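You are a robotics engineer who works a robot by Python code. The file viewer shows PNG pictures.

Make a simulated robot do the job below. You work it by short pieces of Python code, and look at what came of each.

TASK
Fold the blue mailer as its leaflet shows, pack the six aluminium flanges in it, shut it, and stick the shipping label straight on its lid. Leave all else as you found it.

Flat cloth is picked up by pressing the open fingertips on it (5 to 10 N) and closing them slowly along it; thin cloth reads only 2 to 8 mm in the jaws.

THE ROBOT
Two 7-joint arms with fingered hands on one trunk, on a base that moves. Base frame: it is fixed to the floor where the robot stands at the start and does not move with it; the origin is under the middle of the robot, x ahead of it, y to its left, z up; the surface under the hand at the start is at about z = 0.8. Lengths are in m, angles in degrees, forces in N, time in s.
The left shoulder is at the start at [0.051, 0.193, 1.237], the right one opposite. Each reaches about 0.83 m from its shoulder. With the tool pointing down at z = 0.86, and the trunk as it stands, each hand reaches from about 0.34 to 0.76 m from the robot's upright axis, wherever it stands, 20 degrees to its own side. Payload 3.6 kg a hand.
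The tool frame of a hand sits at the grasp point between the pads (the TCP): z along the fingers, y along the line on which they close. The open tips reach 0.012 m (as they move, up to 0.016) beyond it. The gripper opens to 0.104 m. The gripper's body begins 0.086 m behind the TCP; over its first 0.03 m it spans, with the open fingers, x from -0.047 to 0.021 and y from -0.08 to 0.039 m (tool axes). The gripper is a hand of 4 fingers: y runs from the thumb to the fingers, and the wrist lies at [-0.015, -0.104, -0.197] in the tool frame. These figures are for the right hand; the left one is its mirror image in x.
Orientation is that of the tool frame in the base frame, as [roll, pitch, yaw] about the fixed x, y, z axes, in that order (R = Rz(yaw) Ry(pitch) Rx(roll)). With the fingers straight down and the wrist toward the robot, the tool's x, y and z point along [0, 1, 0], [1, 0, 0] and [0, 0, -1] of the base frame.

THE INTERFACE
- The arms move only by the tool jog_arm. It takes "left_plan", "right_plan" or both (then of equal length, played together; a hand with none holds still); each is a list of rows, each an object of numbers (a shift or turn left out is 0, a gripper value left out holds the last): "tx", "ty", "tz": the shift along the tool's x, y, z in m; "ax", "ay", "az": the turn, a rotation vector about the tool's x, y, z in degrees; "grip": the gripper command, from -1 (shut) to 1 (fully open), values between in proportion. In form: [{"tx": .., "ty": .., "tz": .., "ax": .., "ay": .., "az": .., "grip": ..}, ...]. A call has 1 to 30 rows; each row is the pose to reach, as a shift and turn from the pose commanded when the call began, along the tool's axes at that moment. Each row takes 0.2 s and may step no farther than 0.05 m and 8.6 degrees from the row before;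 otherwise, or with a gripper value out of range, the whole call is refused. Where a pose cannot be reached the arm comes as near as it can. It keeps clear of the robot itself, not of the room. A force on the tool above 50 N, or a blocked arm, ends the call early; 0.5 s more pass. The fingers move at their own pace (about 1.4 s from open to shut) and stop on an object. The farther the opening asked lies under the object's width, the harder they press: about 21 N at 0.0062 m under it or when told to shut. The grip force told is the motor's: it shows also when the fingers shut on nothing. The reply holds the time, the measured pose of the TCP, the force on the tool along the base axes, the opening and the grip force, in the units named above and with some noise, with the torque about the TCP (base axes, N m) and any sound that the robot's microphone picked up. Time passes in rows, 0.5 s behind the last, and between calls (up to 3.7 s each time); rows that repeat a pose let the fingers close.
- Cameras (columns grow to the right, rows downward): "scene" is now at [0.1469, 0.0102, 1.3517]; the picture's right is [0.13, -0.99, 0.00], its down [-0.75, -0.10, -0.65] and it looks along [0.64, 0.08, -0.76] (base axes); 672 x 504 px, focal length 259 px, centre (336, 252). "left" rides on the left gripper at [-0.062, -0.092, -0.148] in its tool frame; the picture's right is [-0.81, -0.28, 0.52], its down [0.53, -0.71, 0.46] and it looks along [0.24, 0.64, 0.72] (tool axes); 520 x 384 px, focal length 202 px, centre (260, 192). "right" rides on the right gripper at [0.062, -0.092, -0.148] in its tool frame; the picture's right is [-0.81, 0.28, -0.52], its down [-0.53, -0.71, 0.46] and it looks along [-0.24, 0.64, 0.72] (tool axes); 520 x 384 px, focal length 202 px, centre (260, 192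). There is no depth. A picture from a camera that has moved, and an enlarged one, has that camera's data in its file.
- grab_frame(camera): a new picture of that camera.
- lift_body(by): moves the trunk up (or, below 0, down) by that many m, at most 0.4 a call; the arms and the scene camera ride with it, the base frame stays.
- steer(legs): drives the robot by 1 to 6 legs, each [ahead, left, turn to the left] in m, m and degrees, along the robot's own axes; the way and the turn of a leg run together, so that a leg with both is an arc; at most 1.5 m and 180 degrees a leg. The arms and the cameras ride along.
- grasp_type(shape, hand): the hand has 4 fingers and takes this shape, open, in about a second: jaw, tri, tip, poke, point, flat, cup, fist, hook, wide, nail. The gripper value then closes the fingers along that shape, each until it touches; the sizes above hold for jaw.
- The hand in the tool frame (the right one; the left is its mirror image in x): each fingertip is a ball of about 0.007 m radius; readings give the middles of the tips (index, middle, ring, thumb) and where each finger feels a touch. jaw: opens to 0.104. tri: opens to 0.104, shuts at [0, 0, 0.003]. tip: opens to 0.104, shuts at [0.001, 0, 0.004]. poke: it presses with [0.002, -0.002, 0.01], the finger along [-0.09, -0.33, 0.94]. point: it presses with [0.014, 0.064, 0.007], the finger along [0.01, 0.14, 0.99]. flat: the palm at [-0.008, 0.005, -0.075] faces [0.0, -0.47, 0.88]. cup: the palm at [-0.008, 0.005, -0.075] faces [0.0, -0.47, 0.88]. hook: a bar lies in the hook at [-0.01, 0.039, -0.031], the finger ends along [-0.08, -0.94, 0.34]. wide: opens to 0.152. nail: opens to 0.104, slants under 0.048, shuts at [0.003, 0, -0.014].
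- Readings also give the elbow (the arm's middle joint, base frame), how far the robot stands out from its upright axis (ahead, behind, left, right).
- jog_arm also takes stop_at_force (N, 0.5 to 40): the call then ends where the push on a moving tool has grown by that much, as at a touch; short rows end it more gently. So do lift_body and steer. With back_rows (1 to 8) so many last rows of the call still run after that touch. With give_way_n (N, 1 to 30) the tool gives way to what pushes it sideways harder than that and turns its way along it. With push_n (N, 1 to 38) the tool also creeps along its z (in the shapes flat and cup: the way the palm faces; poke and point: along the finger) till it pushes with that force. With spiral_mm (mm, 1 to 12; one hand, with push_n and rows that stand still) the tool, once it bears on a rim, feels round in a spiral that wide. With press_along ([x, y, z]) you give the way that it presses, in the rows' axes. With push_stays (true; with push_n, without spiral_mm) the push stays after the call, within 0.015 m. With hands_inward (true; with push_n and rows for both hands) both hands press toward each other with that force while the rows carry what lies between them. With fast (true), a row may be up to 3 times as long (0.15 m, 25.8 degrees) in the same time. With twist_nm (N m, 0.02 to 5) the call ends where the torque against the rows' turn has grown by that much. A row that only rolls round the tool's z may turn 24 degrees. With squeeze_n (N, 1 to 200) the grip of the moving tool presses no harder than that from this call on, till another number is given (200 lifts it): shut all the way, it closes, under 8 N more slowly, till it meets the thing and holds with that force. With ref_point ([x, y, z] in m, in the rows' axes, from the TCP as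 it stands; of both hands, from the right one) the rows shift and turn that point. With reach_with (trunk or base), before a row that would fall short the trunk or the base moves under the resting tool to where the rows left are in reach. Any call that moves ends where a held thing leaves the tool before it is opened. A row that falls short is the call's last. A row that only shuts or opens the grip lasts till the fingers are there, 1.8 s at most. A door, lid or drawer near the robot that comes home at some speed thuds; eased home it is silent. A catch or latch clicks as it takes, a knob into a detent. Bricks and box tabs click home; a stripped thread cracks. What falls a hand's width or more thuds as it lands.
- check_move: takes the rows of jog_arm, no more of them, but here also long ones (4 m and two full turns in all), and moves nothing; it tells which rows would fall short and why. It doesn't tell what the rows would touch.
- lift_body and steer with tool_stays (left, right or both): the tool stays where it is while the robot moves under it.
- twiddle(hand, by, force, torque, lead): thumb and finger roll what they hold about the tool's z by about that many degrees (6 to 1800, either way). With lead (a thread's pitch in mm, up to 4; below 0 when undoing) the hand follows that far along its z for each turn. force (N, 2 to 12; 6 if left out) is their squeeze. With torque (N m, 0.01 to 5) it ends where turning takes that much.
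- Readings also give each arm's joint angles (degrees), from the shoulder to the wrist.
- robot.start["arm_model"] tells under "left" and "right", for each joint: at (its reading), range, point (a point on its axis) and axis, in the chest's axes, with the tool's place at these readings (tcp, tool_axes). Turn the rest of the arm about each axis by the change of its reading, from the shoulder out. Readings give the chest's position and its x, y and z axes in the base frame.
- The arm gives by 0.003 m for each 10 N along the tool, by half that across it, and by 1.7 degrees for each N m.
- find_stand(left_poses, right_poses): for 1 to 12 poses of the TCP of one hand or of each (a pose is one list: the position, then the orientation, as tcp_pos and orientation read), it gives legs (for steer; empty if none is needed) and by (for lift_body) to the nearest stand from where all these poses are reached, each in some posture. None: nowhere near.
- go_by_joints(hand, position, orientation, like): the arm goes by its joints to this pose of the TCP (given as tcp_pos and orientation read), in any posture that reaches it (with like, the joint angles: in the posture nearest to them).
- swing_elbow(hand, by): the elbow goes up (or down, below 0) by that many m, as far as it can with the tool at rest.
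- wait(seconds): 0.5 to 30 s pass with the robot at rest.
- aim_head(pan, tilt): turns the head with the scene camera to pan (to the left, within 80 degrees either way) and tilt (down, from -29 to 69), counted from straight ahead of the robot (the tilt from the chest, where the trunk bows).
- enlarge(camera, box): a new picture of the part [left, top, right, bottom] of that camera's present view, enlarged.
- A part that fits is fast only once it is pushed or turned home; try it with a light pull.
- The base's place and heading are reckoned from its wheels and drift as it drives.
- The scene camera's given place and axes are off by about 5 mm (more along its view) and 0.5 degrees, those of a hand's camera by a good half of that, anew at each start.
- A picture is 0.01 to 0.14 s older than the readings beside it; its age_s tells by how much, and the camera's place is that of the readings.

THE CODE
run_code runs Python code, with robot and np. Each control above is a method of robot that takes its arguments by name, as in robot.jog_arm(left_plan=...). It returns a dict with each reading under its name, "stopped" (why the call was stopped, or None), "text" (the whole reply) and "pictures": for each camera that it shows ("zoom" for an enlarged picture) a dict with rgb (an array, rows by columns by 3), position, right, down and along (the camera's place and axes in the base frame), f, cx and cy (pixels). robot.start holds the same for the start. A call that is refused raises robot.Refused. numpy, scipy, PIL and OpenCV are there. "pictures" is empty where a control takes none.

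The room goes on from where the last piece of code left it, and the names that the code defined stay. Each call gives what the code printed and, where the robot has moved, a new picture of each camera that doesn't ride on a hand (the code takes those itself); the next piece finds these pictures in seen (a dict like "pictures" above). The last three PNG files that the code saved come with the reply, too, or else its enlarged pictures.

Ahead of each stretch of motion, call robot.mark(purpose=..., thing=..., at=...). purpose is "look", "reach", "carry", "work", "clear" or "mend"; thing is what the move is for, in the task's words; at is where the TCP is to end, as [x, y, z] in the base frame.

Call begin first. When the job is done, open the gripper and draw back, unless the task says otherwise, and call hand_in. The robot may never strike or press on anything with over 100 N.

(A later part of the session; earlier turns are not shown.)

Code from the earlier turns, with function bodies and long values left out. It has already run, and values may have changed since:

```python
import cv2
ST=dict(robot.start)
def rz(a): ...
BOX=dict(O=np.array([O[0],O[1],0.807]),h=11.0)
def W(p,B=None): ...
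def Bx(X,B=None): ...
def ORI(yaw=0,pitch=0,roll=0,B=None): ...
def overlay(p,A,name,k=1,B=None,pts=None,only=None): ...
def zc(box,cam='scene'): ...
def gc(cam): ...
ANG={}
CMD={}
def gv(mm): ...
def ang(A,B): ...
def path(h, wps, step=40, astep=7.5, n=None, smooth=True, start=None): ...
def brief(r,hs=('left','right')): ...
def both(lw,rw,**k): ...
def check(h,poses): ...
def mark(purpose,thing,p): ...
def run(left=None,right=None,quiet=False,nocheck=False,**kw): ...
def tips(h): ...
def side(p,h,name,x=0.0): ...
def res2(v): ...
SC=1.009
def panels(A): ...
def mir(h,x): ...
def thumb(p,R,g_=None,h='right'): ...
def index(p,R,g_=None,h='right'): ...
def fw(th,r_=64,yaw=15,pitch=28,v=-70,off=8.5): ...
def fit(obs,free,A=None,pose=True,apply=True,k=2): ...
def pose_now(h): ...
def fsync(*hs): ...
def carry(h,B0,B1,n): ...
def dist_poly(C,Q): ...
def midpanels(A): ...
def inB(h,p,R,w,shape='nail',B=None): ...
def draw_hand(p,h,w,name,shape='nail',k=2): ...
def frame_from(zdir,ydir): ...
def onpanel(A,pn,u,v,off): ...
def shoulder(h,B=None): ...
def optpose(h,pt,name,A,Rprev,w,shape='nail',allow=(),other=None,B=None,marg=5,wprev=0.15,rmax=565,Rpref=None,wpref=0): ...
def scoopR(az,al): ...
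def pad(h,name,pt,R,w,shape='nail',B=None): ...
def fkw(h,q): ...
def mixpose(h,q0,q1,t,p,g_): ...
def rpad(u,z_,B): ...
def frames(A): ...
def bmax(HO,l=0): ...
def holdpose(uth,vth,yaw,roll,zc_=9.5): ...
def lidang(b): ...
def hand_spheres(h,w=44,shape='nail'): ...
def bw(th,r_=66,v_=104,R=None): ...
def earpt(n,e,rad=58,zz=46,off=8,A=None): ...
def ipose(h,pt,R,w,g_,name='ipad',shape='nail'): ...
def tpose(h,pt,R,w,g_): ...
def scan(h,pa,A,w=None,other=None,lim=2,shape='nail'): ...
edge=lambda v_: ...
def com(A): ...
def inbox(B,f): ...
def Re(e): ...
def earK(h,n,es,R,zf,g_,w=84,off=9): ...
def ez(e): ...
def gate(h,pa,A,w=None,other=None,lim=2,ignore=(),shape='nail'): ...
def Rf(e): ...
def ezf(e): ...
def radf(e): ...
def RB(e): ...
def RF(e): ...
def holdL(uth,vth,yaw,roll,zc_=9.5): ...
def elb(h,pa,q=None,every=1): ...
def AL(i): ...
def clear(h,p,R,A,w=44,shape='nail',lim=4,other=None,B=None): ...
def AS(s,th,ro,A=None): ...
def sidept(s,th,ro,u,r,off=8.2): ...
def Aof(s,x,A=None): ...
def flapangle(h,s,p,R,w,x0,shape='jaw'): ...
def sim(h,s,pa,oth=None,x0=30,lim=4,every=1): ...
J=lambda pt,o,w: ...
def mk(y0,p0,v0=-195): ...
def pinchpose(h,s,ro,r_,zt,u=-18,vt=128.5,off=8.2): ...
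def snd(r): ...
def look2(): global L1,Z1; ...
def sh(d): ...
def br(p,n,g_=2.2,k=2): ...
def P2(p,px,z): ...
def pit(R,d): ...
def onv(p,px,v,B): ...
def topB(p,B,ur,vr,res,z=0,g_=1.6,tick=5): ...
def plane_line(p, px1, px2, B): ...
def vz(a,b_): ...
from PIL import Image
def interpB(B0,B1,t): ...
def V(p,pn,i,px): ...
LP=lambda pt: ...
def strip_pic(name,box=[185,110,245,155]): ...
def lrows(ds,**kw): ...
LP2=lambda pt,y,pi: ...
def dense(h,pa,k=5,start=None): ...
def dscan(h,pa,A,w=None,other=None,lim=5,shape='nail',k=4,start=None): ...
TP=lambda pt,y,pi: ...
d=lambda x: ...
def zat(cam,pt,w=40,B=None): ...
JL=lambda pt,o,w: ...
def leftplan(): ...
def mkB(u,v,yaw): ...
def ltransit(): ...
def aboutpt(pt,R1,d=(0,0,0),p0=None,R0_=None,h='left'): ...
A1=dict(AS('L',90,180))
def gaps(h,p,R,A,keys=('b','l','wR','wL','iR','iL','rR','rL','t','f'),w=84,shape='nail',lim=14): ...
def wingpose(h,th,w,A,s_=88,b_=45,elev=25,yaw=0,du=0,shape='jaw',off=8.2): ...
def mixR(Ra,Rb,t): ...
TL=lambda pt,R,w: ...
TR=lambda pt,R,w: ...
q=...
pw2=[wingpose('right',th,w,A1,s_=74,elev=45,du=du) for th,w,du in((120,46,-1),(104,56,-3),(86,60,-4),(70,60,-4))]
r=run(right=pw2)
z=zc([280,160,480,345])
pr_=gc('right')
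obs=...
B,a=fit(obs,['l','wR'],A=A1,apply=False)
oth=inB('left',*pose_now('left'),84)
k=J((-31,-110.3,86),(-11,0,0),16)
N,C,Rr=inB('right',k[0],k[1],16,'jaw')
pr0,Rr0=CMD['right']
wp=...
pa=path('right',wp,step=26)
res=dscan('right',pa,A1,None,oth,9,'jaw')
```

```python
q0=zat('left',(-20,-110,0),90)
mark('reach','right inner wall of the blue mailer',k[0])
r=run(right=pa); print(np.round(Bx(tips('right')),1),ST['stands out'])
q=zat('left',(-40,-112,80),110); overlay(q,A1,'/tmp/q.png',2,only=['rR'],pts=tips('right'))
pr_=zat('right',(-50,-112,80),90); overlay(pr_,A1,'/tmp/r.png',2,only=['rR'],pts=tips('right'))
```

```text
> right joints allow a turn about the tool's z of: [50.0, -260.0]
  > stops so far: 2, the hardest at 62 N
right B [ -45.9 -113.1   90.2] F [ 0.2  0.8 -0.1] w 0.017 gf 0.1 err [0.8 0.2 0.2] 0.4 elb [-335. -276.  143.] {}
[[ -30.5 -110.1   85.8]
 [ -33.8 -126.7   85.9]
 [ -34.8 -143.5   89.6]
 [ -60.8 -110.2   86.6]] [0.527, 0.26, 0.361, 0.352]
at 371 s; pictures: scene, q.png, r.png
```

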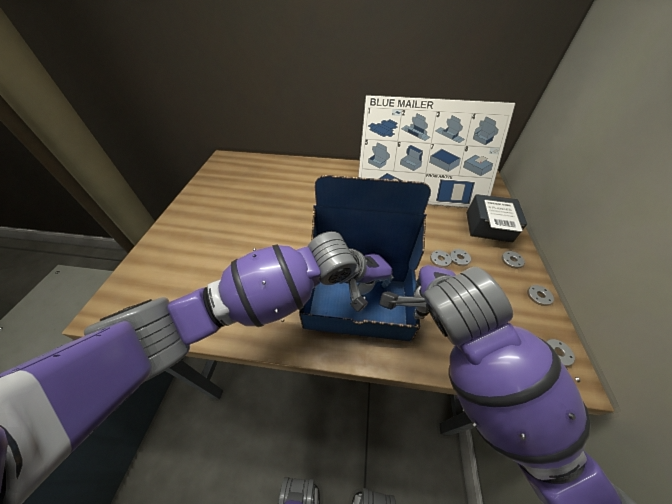

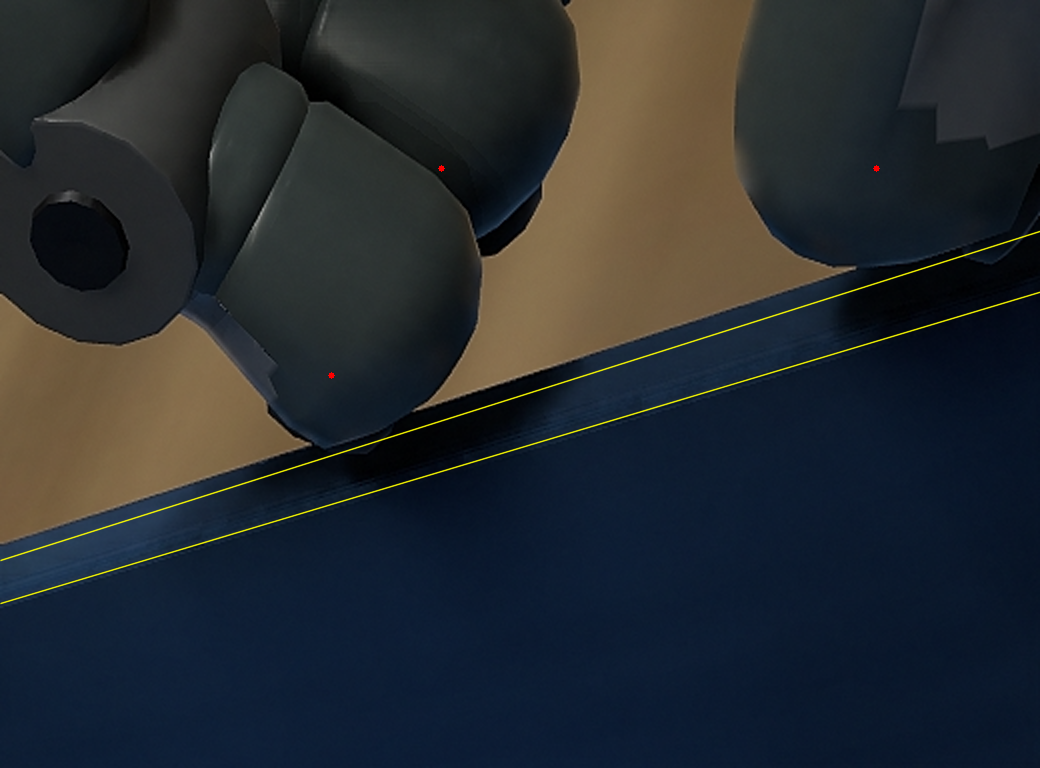

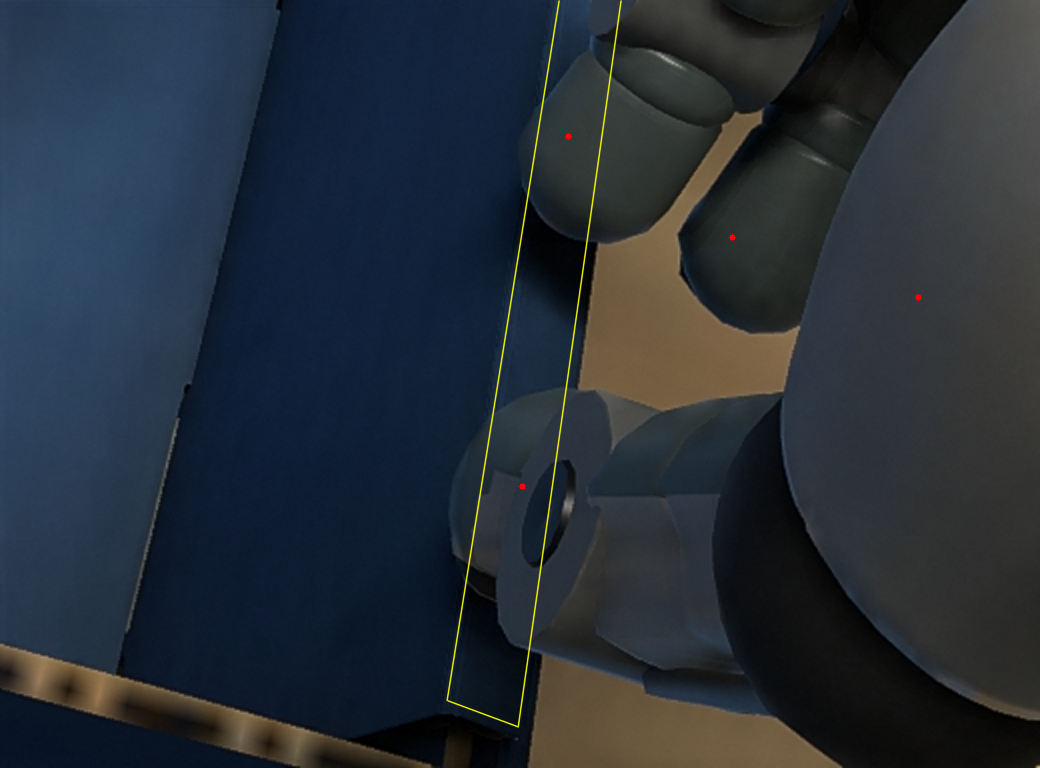

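```python
p,R=CMD['right']; dn=(R.T@np.array([0,0,-1.])).tolist()
mark('work','right inner wall of the blue mailer',p-np.array([0,0,.004]))
r=run(right=[(p-np.array([0,0,.002]),R,gv(16))]*7,push_n=32,push_stays=True,press_along=dn,nocheck=True); snd(r); brief(r,['left']); print(np.round(Bx(tips('right')),1))
q1=zat('left',(-20,-110,0),90)
im=np.concatenate([q0['rgb'][130:250],q1['rgb'][130:250]],0); br(dict(rgb=im),'/tmp/q.png',3,2)
```

```text
> right joints allow a turn about the tool's z of: [60.0, -260.0]
  > heard: click, click
  > stops so far: 2, the hardest at 62 N
right B [ -45.3 -112.9   85.9] F [-5.   1.  33.2] w 0.0164 gf 0.0 err [-0.8  0.1 10. ] 0.0 elb [-339. -273.  142.] {'mean force': [-5.62, 0.48, 27.85], 'touch': [[0.0017, 0.0135, 0.0107], None, None, [-0.0017, -0.0178, 0.011]]}
SOUND: ['heard: click, click']
  > right joints allow a turn about the tool's z of: [60.0, -260.0]
  > heard: click, click
  > stops so far: 2, the hardest at 62 N
left B [ 24.  -25.5   9.6] F [ 0.4 -1.7 25.8] w 0.082 gf 0.4 err [-1.1 -1.7  6.7] 0.5 elb [-205.  295.  202.] {'mean force': [1.46, -1.18, 25.28], 'touch': [[-0.0013, 0.0509, 0.0115], None, None, [-0.002, -0.0528, 0.0104]]}
[[ -30.8 -109.1   83.1]
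 [ -33.2 -126.4   81.5]
 [ -34.2 -143.3   85.1]
 [ -60.4 -111.2   83. ]]
at 373 s; pictures: scene, q.png
```

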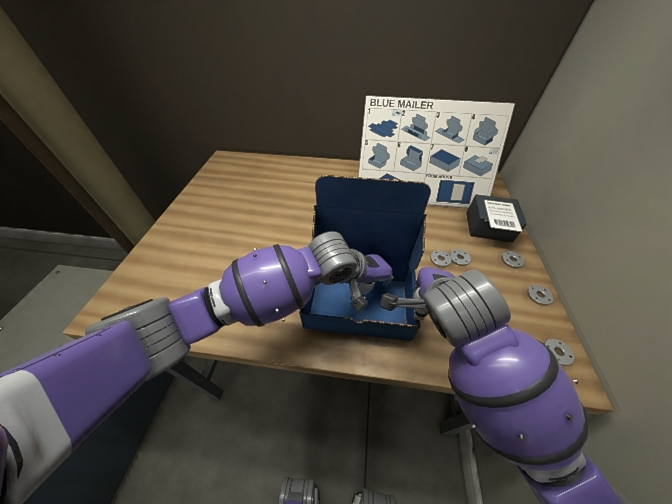

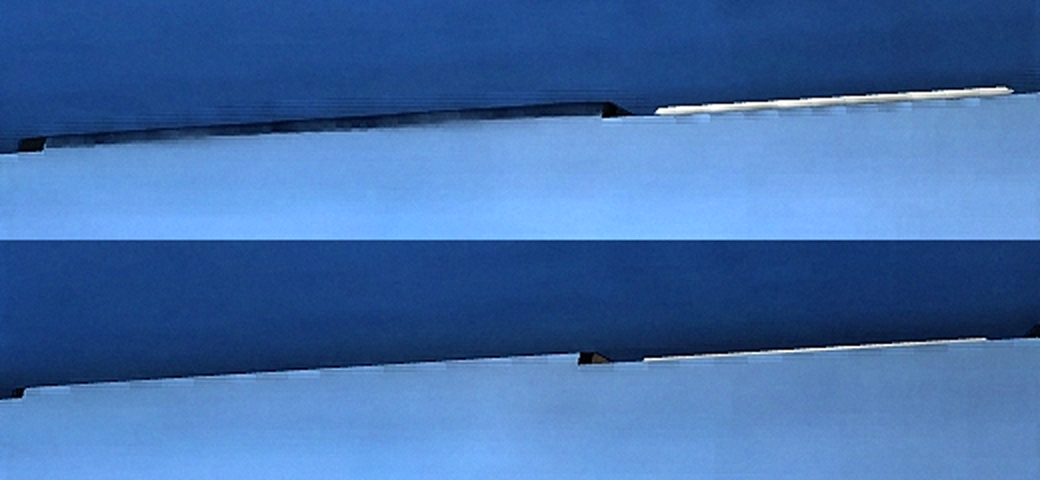

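```python
p,R=pose_now('right'); F_=np.array(ST['right_contact_force']); CMD['right']=[p-np.array([0,0,.0003*32]),R]
up=[(p+np.array([0,0,d_/1000]),R,gv(16)) for d_ in(-5,0,6)]
mark('clear','right inner wall of the blue mailer',up[-1][0])
r=run(right=up,nocheck=True); snd(r); brief(r,['left'])
q2=zat('left',(-20,-110,0),90)
im=np.concatenate([q0['rgb'][130:250],q1['rgb'][130:250],q2['rgb'][130:250]],0); br(dict(rgb=im),'/tmp/q.png',3,2)
def tabzoom(cam,sg,u=-27,w=22): return zat(cam,(u,sg*109,0),w)
t2=tabzoom('left',-1); br(t2,'/tmp/t.png',3,2); print(Bx(t2['position']))
```

```text
> right joints allow a turn about the tool's z of: [50.0, -260.0]
  > stops so far: 2, the hardest at 62 N
right B [ -44.7 -113.1   87.4] F [-0.6  1.7  2. ] w 0.0137 gf 0.1 err [-0.5 -1.1 -4.3] 0.4 elb [-337. -274.  140.] {'touch': [[0.0013, 0.0215, 0.0139], None, None, None]}
SOUND: []
  > right joints allow a turn about the tool's z of: [50.0, -260.0]
  > stops so far: 2, the hardest at 62 N
left B [ 25.7 -24.5  11.3] F [-1.  -0.5 24.7] w 0.0819 gf 0.2 err [ 0.5 -0.7  8.4] 0.3 elb [-206.  295.  204.] {'touch': [[-0.0019, 0.0501, 0.0101], None, None, [-0.0021, -0.0542, 0.0109]]}
[-85.6201  -1.005  155.0207]
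at 374 s; pictures: scene, q.png, t.png
```

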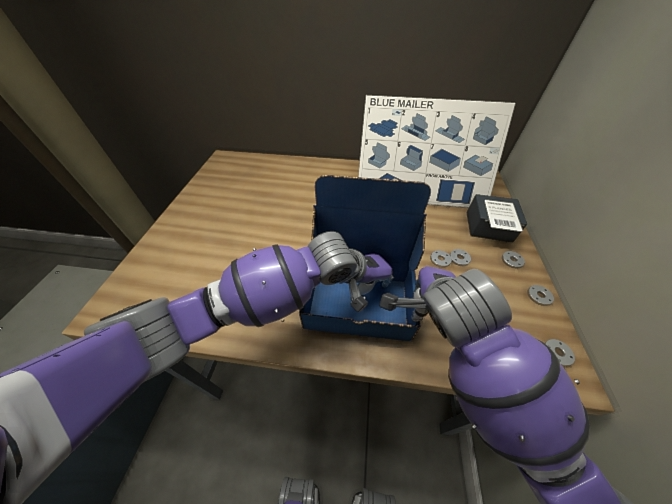

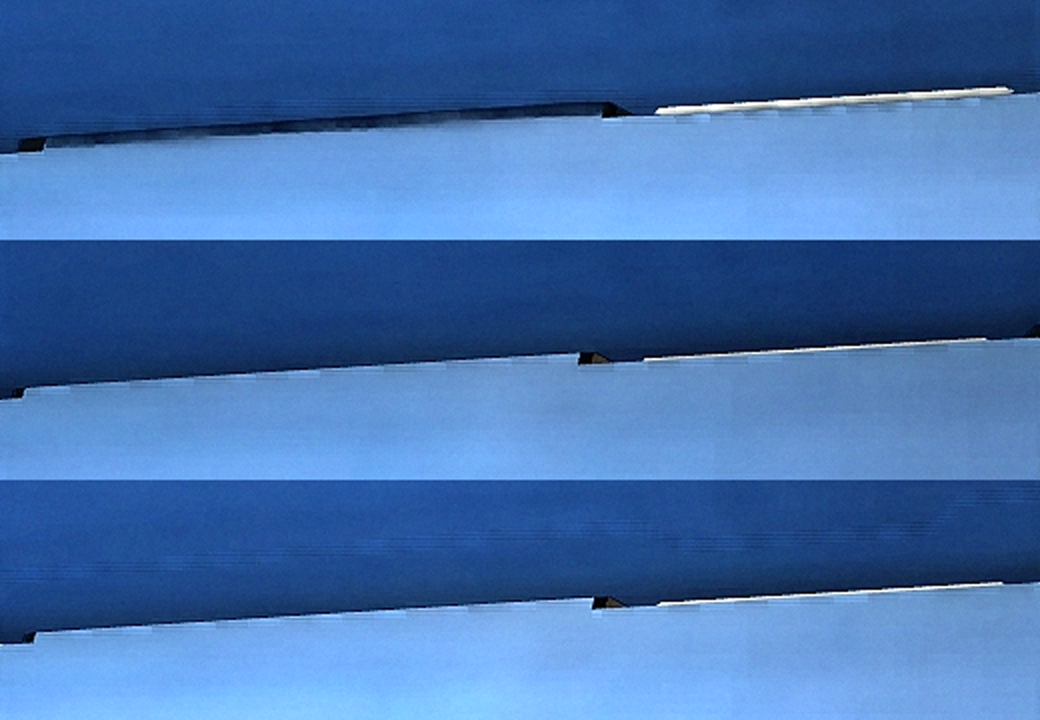

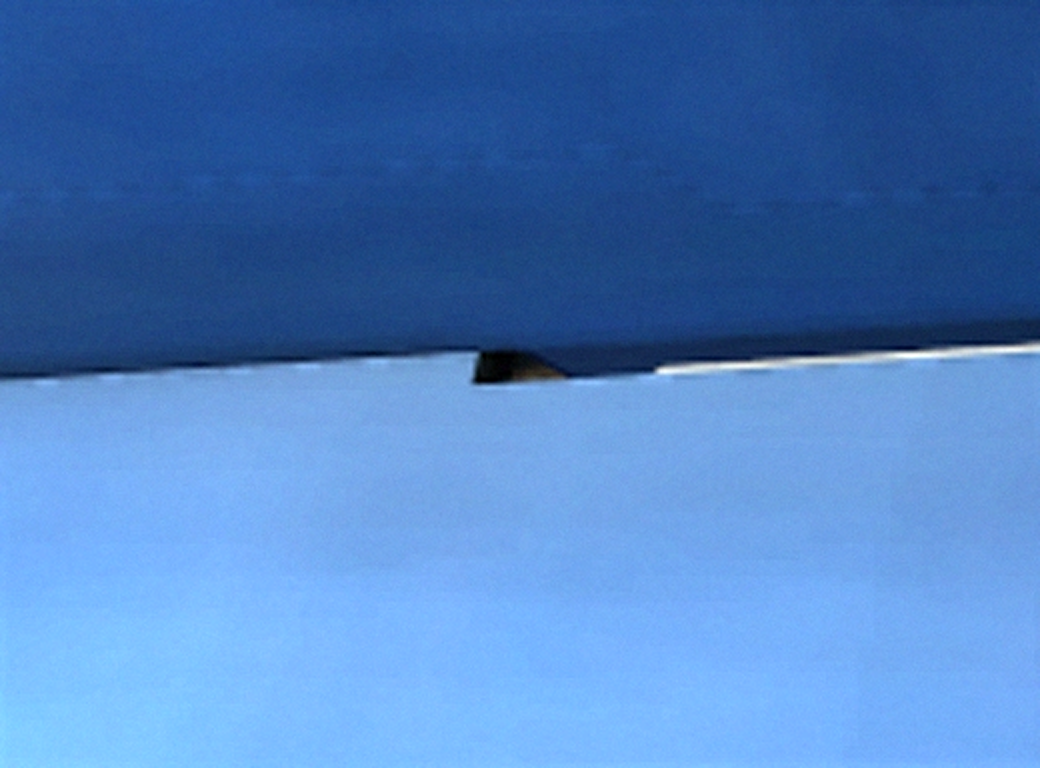

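```python
def tuckpose(th,l_,w,s_=48,v_=-55,ph=None,roll=20,back=0):
    a_=dict(A1,t=th,l=l_); P=onpanel(a_,'t',299+s_,v_,0)
    ph=20+0.6*(th+l_) if ph is None else ph
    R=ORI(0,ph,roll)
    return (W(P)-R[:,2]*(3+back)/1000,R,gv(w) if w>0 else -1)
if (rz(BOX['h']).T@ORI(0,0,20)[:,2])[1]<0: print('roll sign flips')
fsync('right'); pr0,Rr0=CMD['right']
k0=tuckpose(0,-1,40); kup=tuckpose(0,-1,50,back=42)
wp=[(pr0+[0,0,.02],Rr0,gv(20)),(W((-52,-125,190)),mixR(Rr0,k0[1],.4),gv(30)),(W((-10,-95,305)),mixR(Rr0,k0[1],.9),gv(50)),(kup[0]+rz(BOX['h'])@np.array([-6,0,6])/1000,kup[1],gv(54)),k0]
pa=path('right',wp,step=34)
res=dscan('right',pa,A1,None,oth,10,'jaw'); print(check('right',pa)); elb('right',pa,every=3)
fold=[(8,-1),(18,-1),(30,-1),(42,-3),(54,-6),(66,-9),(78,-12),(90,-14),(99,-15),(104,-15)]
pf=[tuckpose(th,l_,0) for th,l_ in fold]
for (th,l_),k in zip(fold,pf):
    c={a_:b_ for a_,b_ in clear('right',k[0],k[1],dict(A1,t=th,l=l_),2,'jaw',lim=8,other=oth).items() if not a_.endswith('pad/t')}
    print(th,Bx(k[0]).round(),c)
print(check('right',pa+pf)); elb('right',pa+pf,every=4)
```

```text
right 11 rows {'tpad/rR': (9, -0.75), 'ipad/rR': (9, -0.75), 'tpad/iR': (9, -0.75), 'ipad/iR': (9, -0.75)}
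right hand would fall short: row 3, 4, 5, 6, 7 (row 3: joint 4 at its end (1 is at the shoulder); short by 0.015 m and 2.0 degrees; another posture of the arm reaches the last pose; with reach_with the robot looks for a place from which the rows are in reach)
[-283. -288.  145.] [-116. -124.  316.] 0.0 [  31.   20.  -29.  136.   -2. -105.   42.]
[-247. -262.  150.] [-123. -172.  396.] 17.6 [  38.   14.  -12.  144.   12. -113.   31.]
[-187. -256.  181.] [-120. -179.  452.] 5.8 [  50.   12.  -10.  144.   22. -112.   34.]
[-167. -239.  193.] [ -53. -156.  445.] 0.0 [ 55.   9. -14. 129.  18. -98.  32.]
8 [ 71. -57. 274.] {'idist/t': -1, 'tdist/t': 6, 'imid/t': -1, 'ring/t': 2, 'mid/t': 1}
18 [ 62. -57. 272.] {'idist/t': 1, 'tdist/t': 5, 'imid/t': 1, 'ring/t': 2, 'mid/t': 2}
30 [ 53. -57. 267.] {'idist/t': 2, 'tdist/t': 5, 'imid/t': 2, 'ring/t': 3, 'mid/t': 3}
42 [ 51. -57. 262.] {'idist/t': 3, 'tdist/t': 4, 'imid/t': 3, 'tprox/t': 7, 'ring/t': 4, 'mid/t': 4}
54 [ 53. -57. 256.] {'idist/t': 4, 'tdist/t': 3, 'imid/t': 4, 'tprox/t': 5, 'ring/t': 5, 'mid/t': 5}
66 [ 56. -57. 249.] {'idist/t': 5, 'tdist/t': 3, 'imid/t': 5, 'tprox/t': 4, 'ring/t': 5, 'mid/t': 5}
78 [ 60. -57. 241.] {'idist/t': 6, 'tdist/t': 2, 'imid/t': 6, 'tprox/t': 3, 'ring/t': 6, 'mid/t': 6}
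90 [ 62. -57. 231.] {'idist/t': 7, 'tdist/t': 1, 'imid/t': 7, 'tprox/t': 1, 'ring/t': 6, 'mid/t': 7}
99 [ 63. -57. 224.] {'idist/t': 8, 'tdist/t': 0, 'imid/t': 8, 'tprox/t': 0, 'ring/t': 7, 'mid/t': 7}
104 [ 63. -57. 219.] {'tdist/t': 0, 'tprox/t': -1, 'ring/t': 7, 'mid/t': 7, 'cam/other cam': 24}
right hand would fall short: row 3, 4, 5, 6, 7 (row 3: joint 4 at its end (1 is at the shoulder); short by 0.015 m and 2.0 degrees; another posture of the arm reaches the last pose; with reach_with the robot looks for a place from which the rows are in reach)
[-283. -288.  145.] [-116. -124.  316.] 0.0 [  31.   20.  -29.  136.   -2. -105.   42.]
[-213. -277.  171.] [-120. -177.  426.] 18.5 [  45.   16.  -12.  144.   20. -115.   36.]
[-168. -245.  193.] [ -71. -165.  454.] 0.0 [  54.   10.  -12.  133.   20. -102.   33.]
[-238. -237.  149.] [ -80. -148.  375.] 0.0 [ 39.   9. -16. 134.   9. -78.  27.]
[-345. -243.  125.] [-113. -148.  270.] 0.0 [ 19.  10. -16. 131.  -1. -33.  22.]
[-376. -226.  123.] [-101. -148.  171.] 0.0 [ 13.   7. -14. 115.  -8.   6.  19.]
at 374 s; pictures: scene
```

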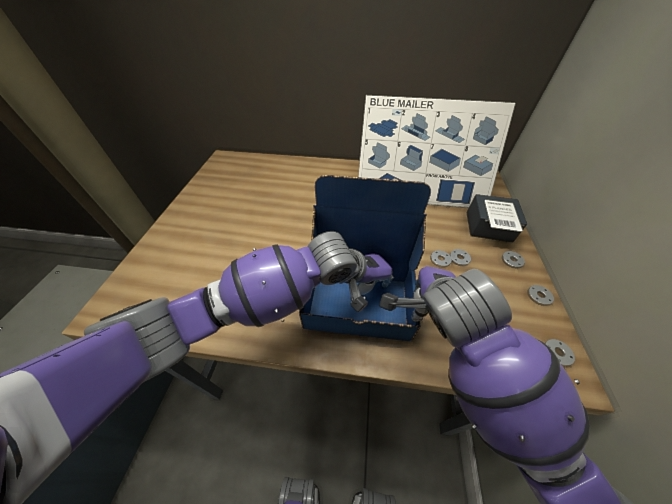

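```python
def tuckpose(th,l_,w,s_=49,v_=-58,ph=None,roll=20,back=0):
    a_=dict(A1,t=th,l=l_); P=onpanel(a_,'t',299+s_,v_,0)
    ph=16+0.70*(th+l_) if ph is None else ph
    R=ORI(0,ph,roll)
    return (W(P)-R[:,2]*(3+back)/1000,R,gv(w) if w>0 else -1)
k0=tuckpose(0,-1,34); kup=tuckpose(0,-1,44,back=38)
wp=[(pr0+rz(BOX['h'])@np.array([0,-6,16])/1000,Rr0,gv(18)),(W((-5,-160,135)),mixR(Rr0,k0[1],.3),gv(22)),(W((48,-168,235)),mixR(Rr0,k0[1],.7),gv(34)),(W((68,-125,318)),k0[1],gv(44)),(kup[0]+np.array([0,0,.008]),kup[1],gv(44)),k0]
pa=path('right',wp,step=36)
res=dscan('right',pa,A1,None,oth,12,'jaw'); pf=[tuckpose(th,l_,0) for th,l_ in fold]; print(check('right',pa+pf)); elb('right',pa+pf,every=3)
print({a_:b_ for a_,b_ in clear('right',pf[-1][0],pf[-1][1],dict(A1,t=104,l=-15),2,'jaw',lim=8,other=oth).items()})
```

```text
right 11 rows {'tpad/sR': (10, -0.75), 'ipad/sR': (9, -0.75), 'tpad/rR': (8, -0.75), 'ipad/rR': (7, -0.75), 'tpad/iR': (8, -0.75), 'ipad/iR': (7, -0.75)}
every row is in reach
[-290. -302.  148.] [-110. -143.  310.] 0.0 [  30.   22.  -26.  135.    1. -101.   42.]
[-251. -345.  182.] [ -64. -215.  361.] 0.0 [ 39.  30. -13. 130.  23. -92.  38.]
[-187. -349.  223.] [ -46. -231.  447.] 0.0 [ 55.  30. -11. 128.  37. -95.  39.]
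[-146. -299.  231.] [ -40. -159.  461.] 0.0 [ 62.  21. -22. 126.  29. -97.  46.]
[-215. -302.  179.] [ -76. -151.  383.] 0.0 [ 46.  22. -23. 133.  13. -78.  42.]
[-308. -308.  147.] [-115. -151.  294.] 0.0 [ 26.  23. -24. 134.  -9. -44.  43.]
[-353. -290.  136.] [-106. -151.  198.] 0.0 [ 18.  20. -23. 120. -72. -13.  92.]
{'idist/t': 7, 'tpad/t': 1, 'ipad/t': 0, 'tdist/t': 1, 'imid/t': 7, 'ringpad/t': -1, 'tprox/t': 1, 'ring/t': 6, 'mid/t': 7, 'midpad/t': -1, 'cam/other cam': 24}
at 374 s; pictures: scene
```

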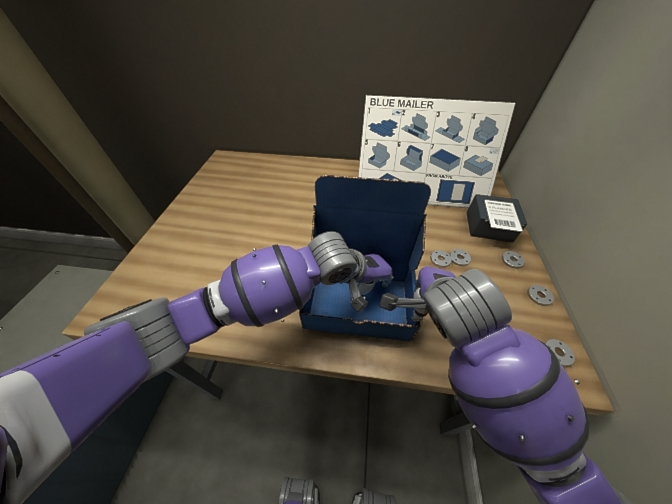

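```python
mark('reach','tuck flap of the lid',k0[0])
r=run(right=pa); snd(r); print(ST['stands out'],np.round(Bx(tips('right')),1))
t2=tabzoom('left',-1); br(t2,'/tmp/t.png',3,1)
z=zc([300,140,480,275]); overlay(z,dict(A1,t=0),'/tmp/z.png',1,only=['l','t'],pts=tips('right')); pr_=gc('right'); overlay(pr_,dict(A1,t=0),'/tmp/r.png',2,only=['l','t','wR'])
```

```text
> right joints allow a turn about the tool's z of: [30.0, -220.0]
  > stops so far: 2, the hardest at 62 N
right B [ 78.3 -59.9 272.2] F [-0.7 -0.8  0.4] w 0.0332 gf 0.0 err [ 0.3 -0.3 -2.9] 0.4 elb [-209. -259.  195.] {}
SOUND: []
[0.579, 0.26, 0.361, 0.331] [[100.3 -53.3 276.9]
 [103.6 -69.1 271.4]
 [105.9 -85.8 270.3]
 [ 58.8 -59.2 265.2]]
at 377 s; pictures: scene, t.png, z.png, r.png
```

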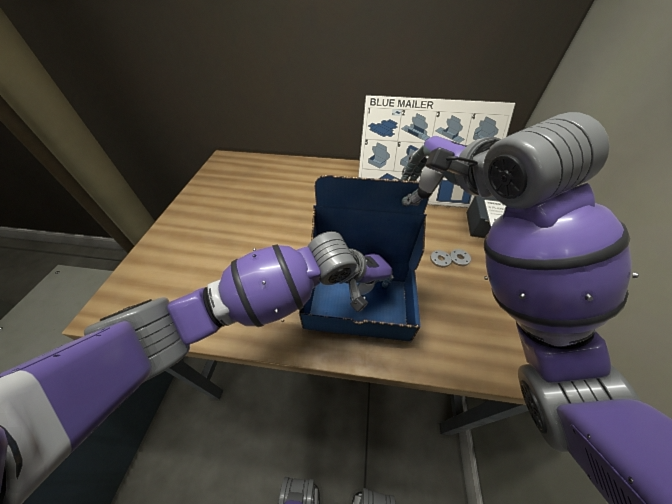

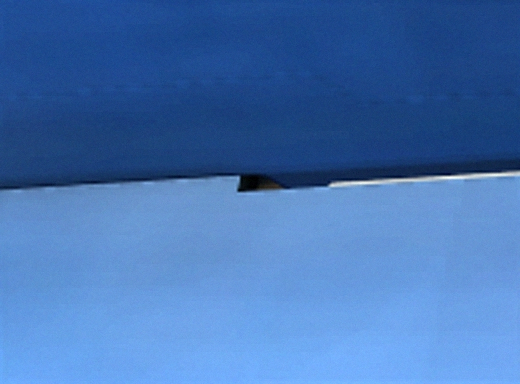

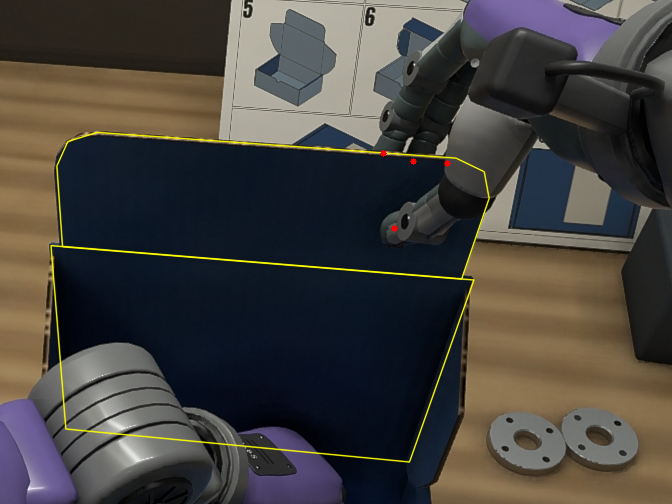

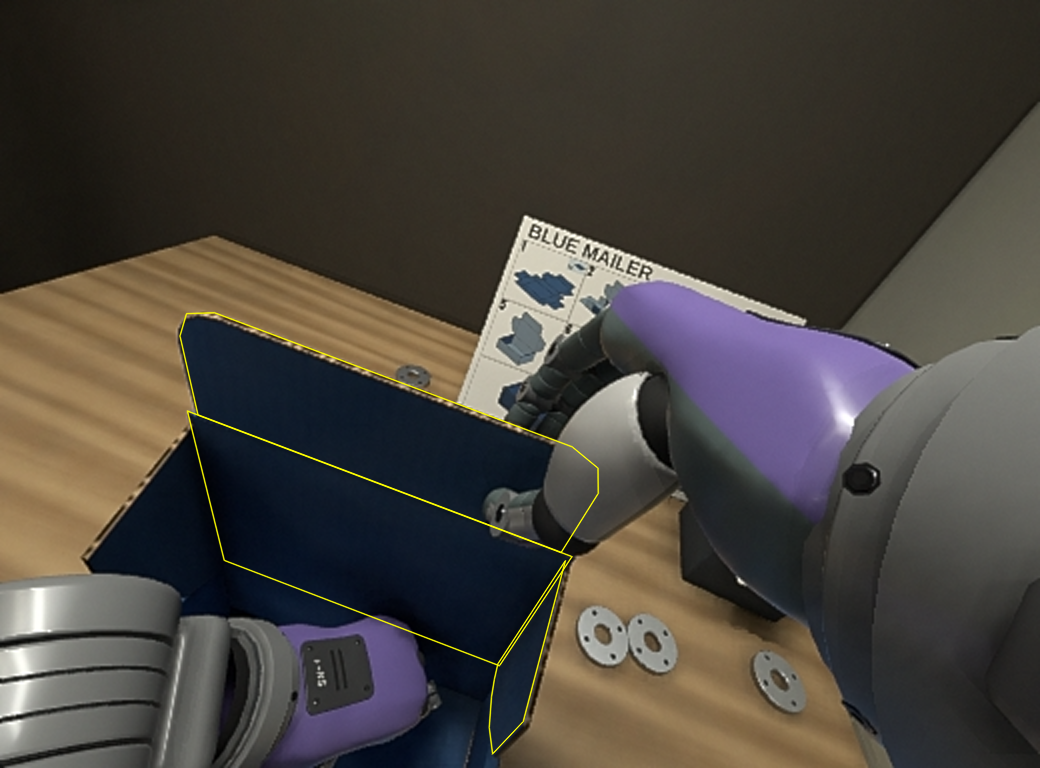

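```python
fsync('right'); p,R=CMD['right']; s_=Bx(p+R[:,2]*.003)[2]-222.9; v_=Bx(p+R[:,2]*.003)[1]; print(s_,v_)
k1=tuckpose(0,-1,0,s_=s_/SC,v_=v_/SC); print(Bx(k1[0]),Bx(p))
pf=[tuckpose(th,l_,0,s_=s_/SC,v_=v_/SC) for th,l_ in fold]
mark('work','tuck flap of the lid',pf[-1][0])
r=run(right=[k1],squeeze_n=12,nocheck=True)
if not r['stopped']:
    r=run(right=pf); snd(r); brief(r,['left']); print(ST['stands out'],ST['right_joint angles'])
A=dict(A1,t=104,l=-15)
z=zc([300,140,480,275]); overlay(z,A,'/tmp/z.png',2,only=['l','t','wR','wL'],pts=tips('right')); pr_=gc('right'); overlay(pr_,A,'/tmp/r.png',2,only=['l','t','wR','wL'])
```

```text
47.63649102606823 -60.79687699656909
[ 78.0076 -61.8229 273.3343] [ 78.7187 -61.8083 273.2639]
  > right joints allow a turn about the tool's z of: [30.0, -220.0]
  > stops so far: 2, the hardest at 62 N
right B [ 75.4 -61.2 272.6] F [ 0.9 -0.5 -0.7] w 0.0196 gf 0.0 err [-2.6  0.6 -0.7] 0.3 elb [-209. -260.  190.] {}
  > right joints allow a turn about the tool's z of: [0.0, -90.0]
  > stops so far: 2, the hardest at 62 N
right B [ 59.3 -59.2 223.8] F [-0.9 -0.5  7.4] w 0.0005 gf 12.3 err [-4.6  2.6  4.6] 1.2 elb [-416. -187.  124.] {'touch': [[0.0061, 0.001, 0.0054], [-0.0113, 0.0023, 0.0037], [-0.0282, 0.0017, 0.0027], [-0.0001, -0.0022, 0.0024]]}
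SOUND: []
  > right joints allow a turn about the tool's z of: [0.0, -90.0]
  > stops so far: 2, the hardest at 62 N
left B [ 25.5 -24.6  11.2] F [-1.1  0.2 26. ] w 0.0823 gf 0.7 err [ 0.4 -0.8  8.3] 0.4 elb [-206.  295.  204.] {'touch': [[-0.0023, 0.0494, 0.0109], None, None, [-0.0014, -0.0551, 0.0107]]}
[0.532, 0.26, 0.361, 0.26] [12.2, 2.1, -9.9, 111.3, -26.1, 16.6, 33.2]
at 380 s; pictures: scene, z.png, r.png
```

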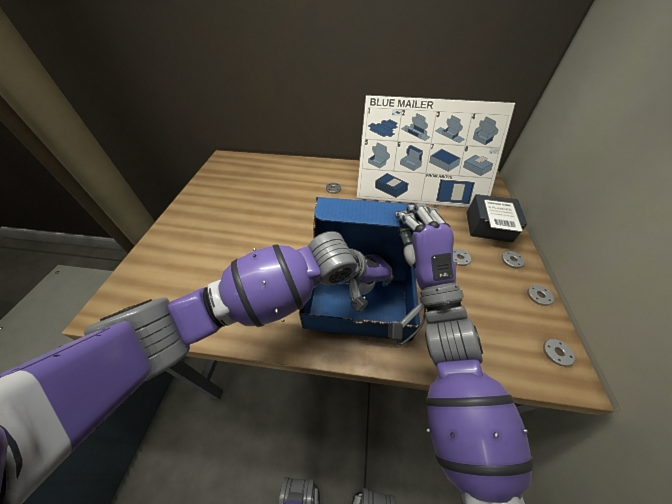

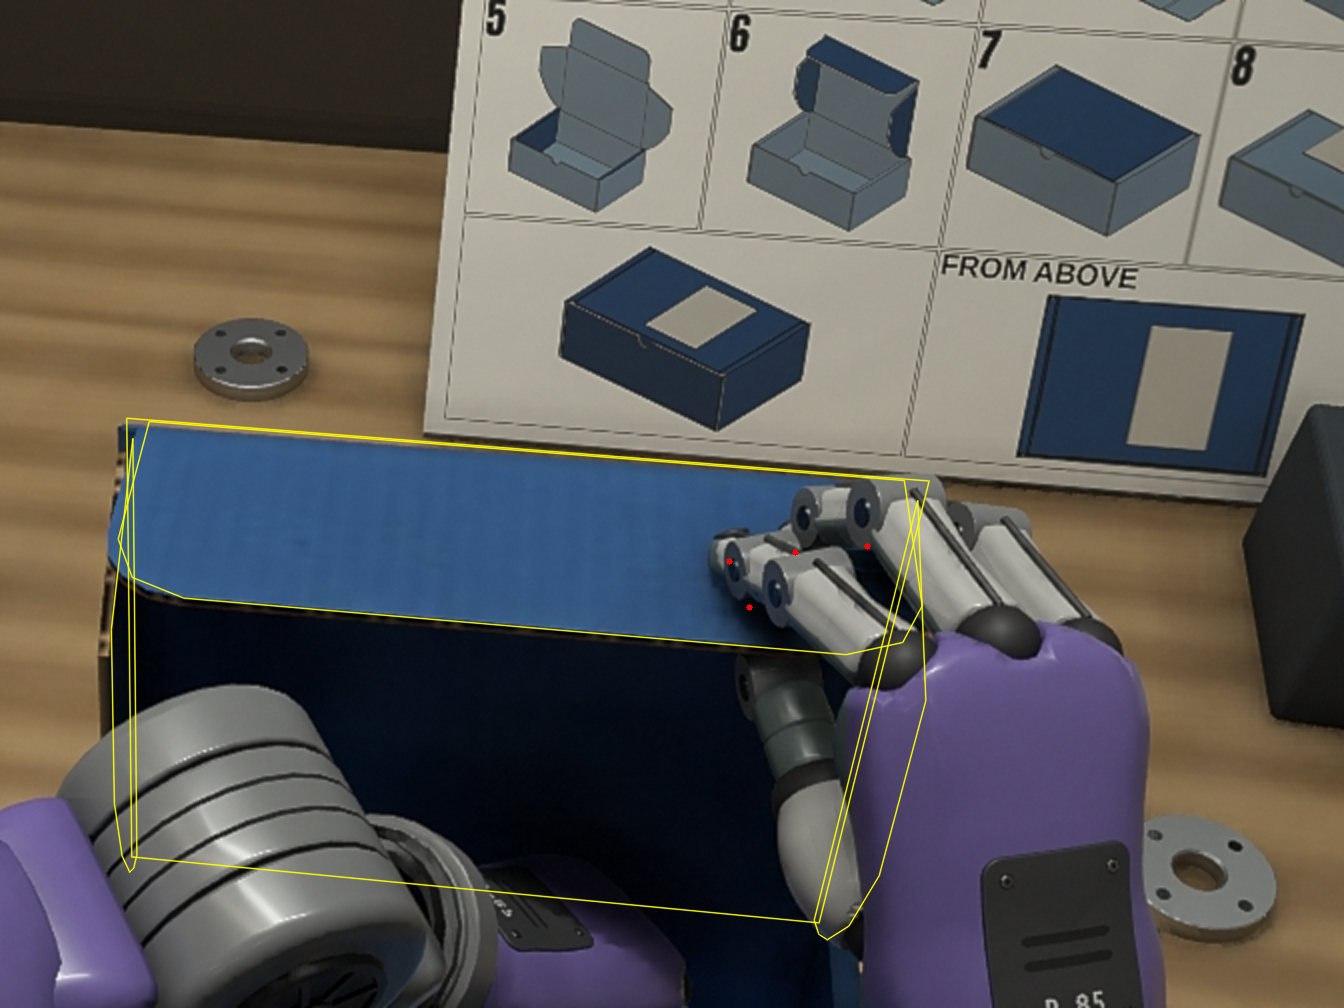

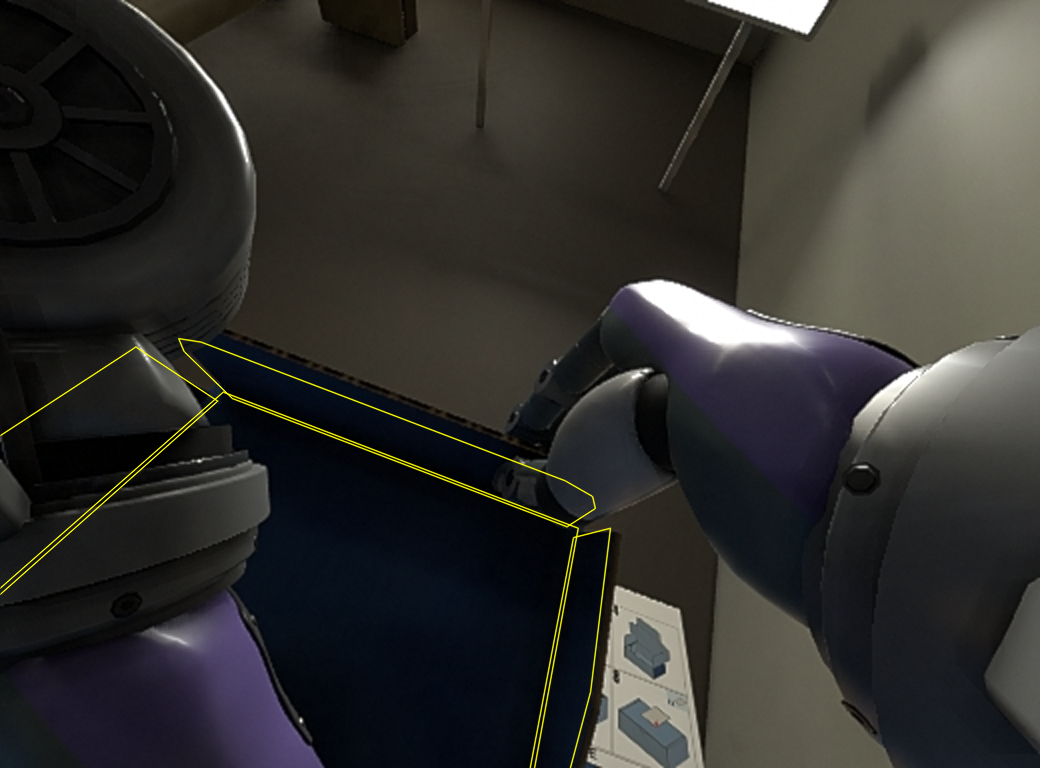

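```python
ps=gc('scene')
qs={}
for n,c in dict(F3=(513,259),F4=(541,296),F5=(560,352),F6=(333,188)).items():
    qs[n]=zc([c[0]-24,c[1]-18,c[0]+24,c[1]+18])
def circfit(q,seed=None,zt=0.8007+0.008):
    im=q['rgb'].astype(float); R_,G_,B_=im[...,0],im[...,1],im[...,2]
    m=((B_>0.86*R_)).astype(np.uint8)
    m=cv2.morphologyEx(m,cv2.MORPH_OPEN,np.ones((5,5)))
    n,lab,st,cen=cv2.connectedComponentsWithStats(m)
    h_,w_=m.shape; seed=np.array([w_/2,h_/2]) if seed is None else np.array(seed)
    i=1+np.argmin([np.linalg.norm(cen[j]-seed)+(1e4 if st[j,4]<3000 else 0) for j in range(1,n)])
    cs,hi=cv2.findContours((lab==i).astype(np.uint8),cv2.RETR_CCOMP,cv2.CHAIN_APPROX_NONE)
    return cs,hi,(lab==i)
im=np.concatenate([np.concatenate([qs['F3']['rgb'],qs['F4']['rgb']],1),np.concatenate([qs['F5']['rgb'],qs['F6']['rgb']],1)],0)
Image.fromarray(im).save('/tmp/f.png')
zl=zc([460,185,540,245]); br(zl,'/tmp/zl.png',1.5,2)
```

```text
at 380 s; pictures: f.png, zl.png
```

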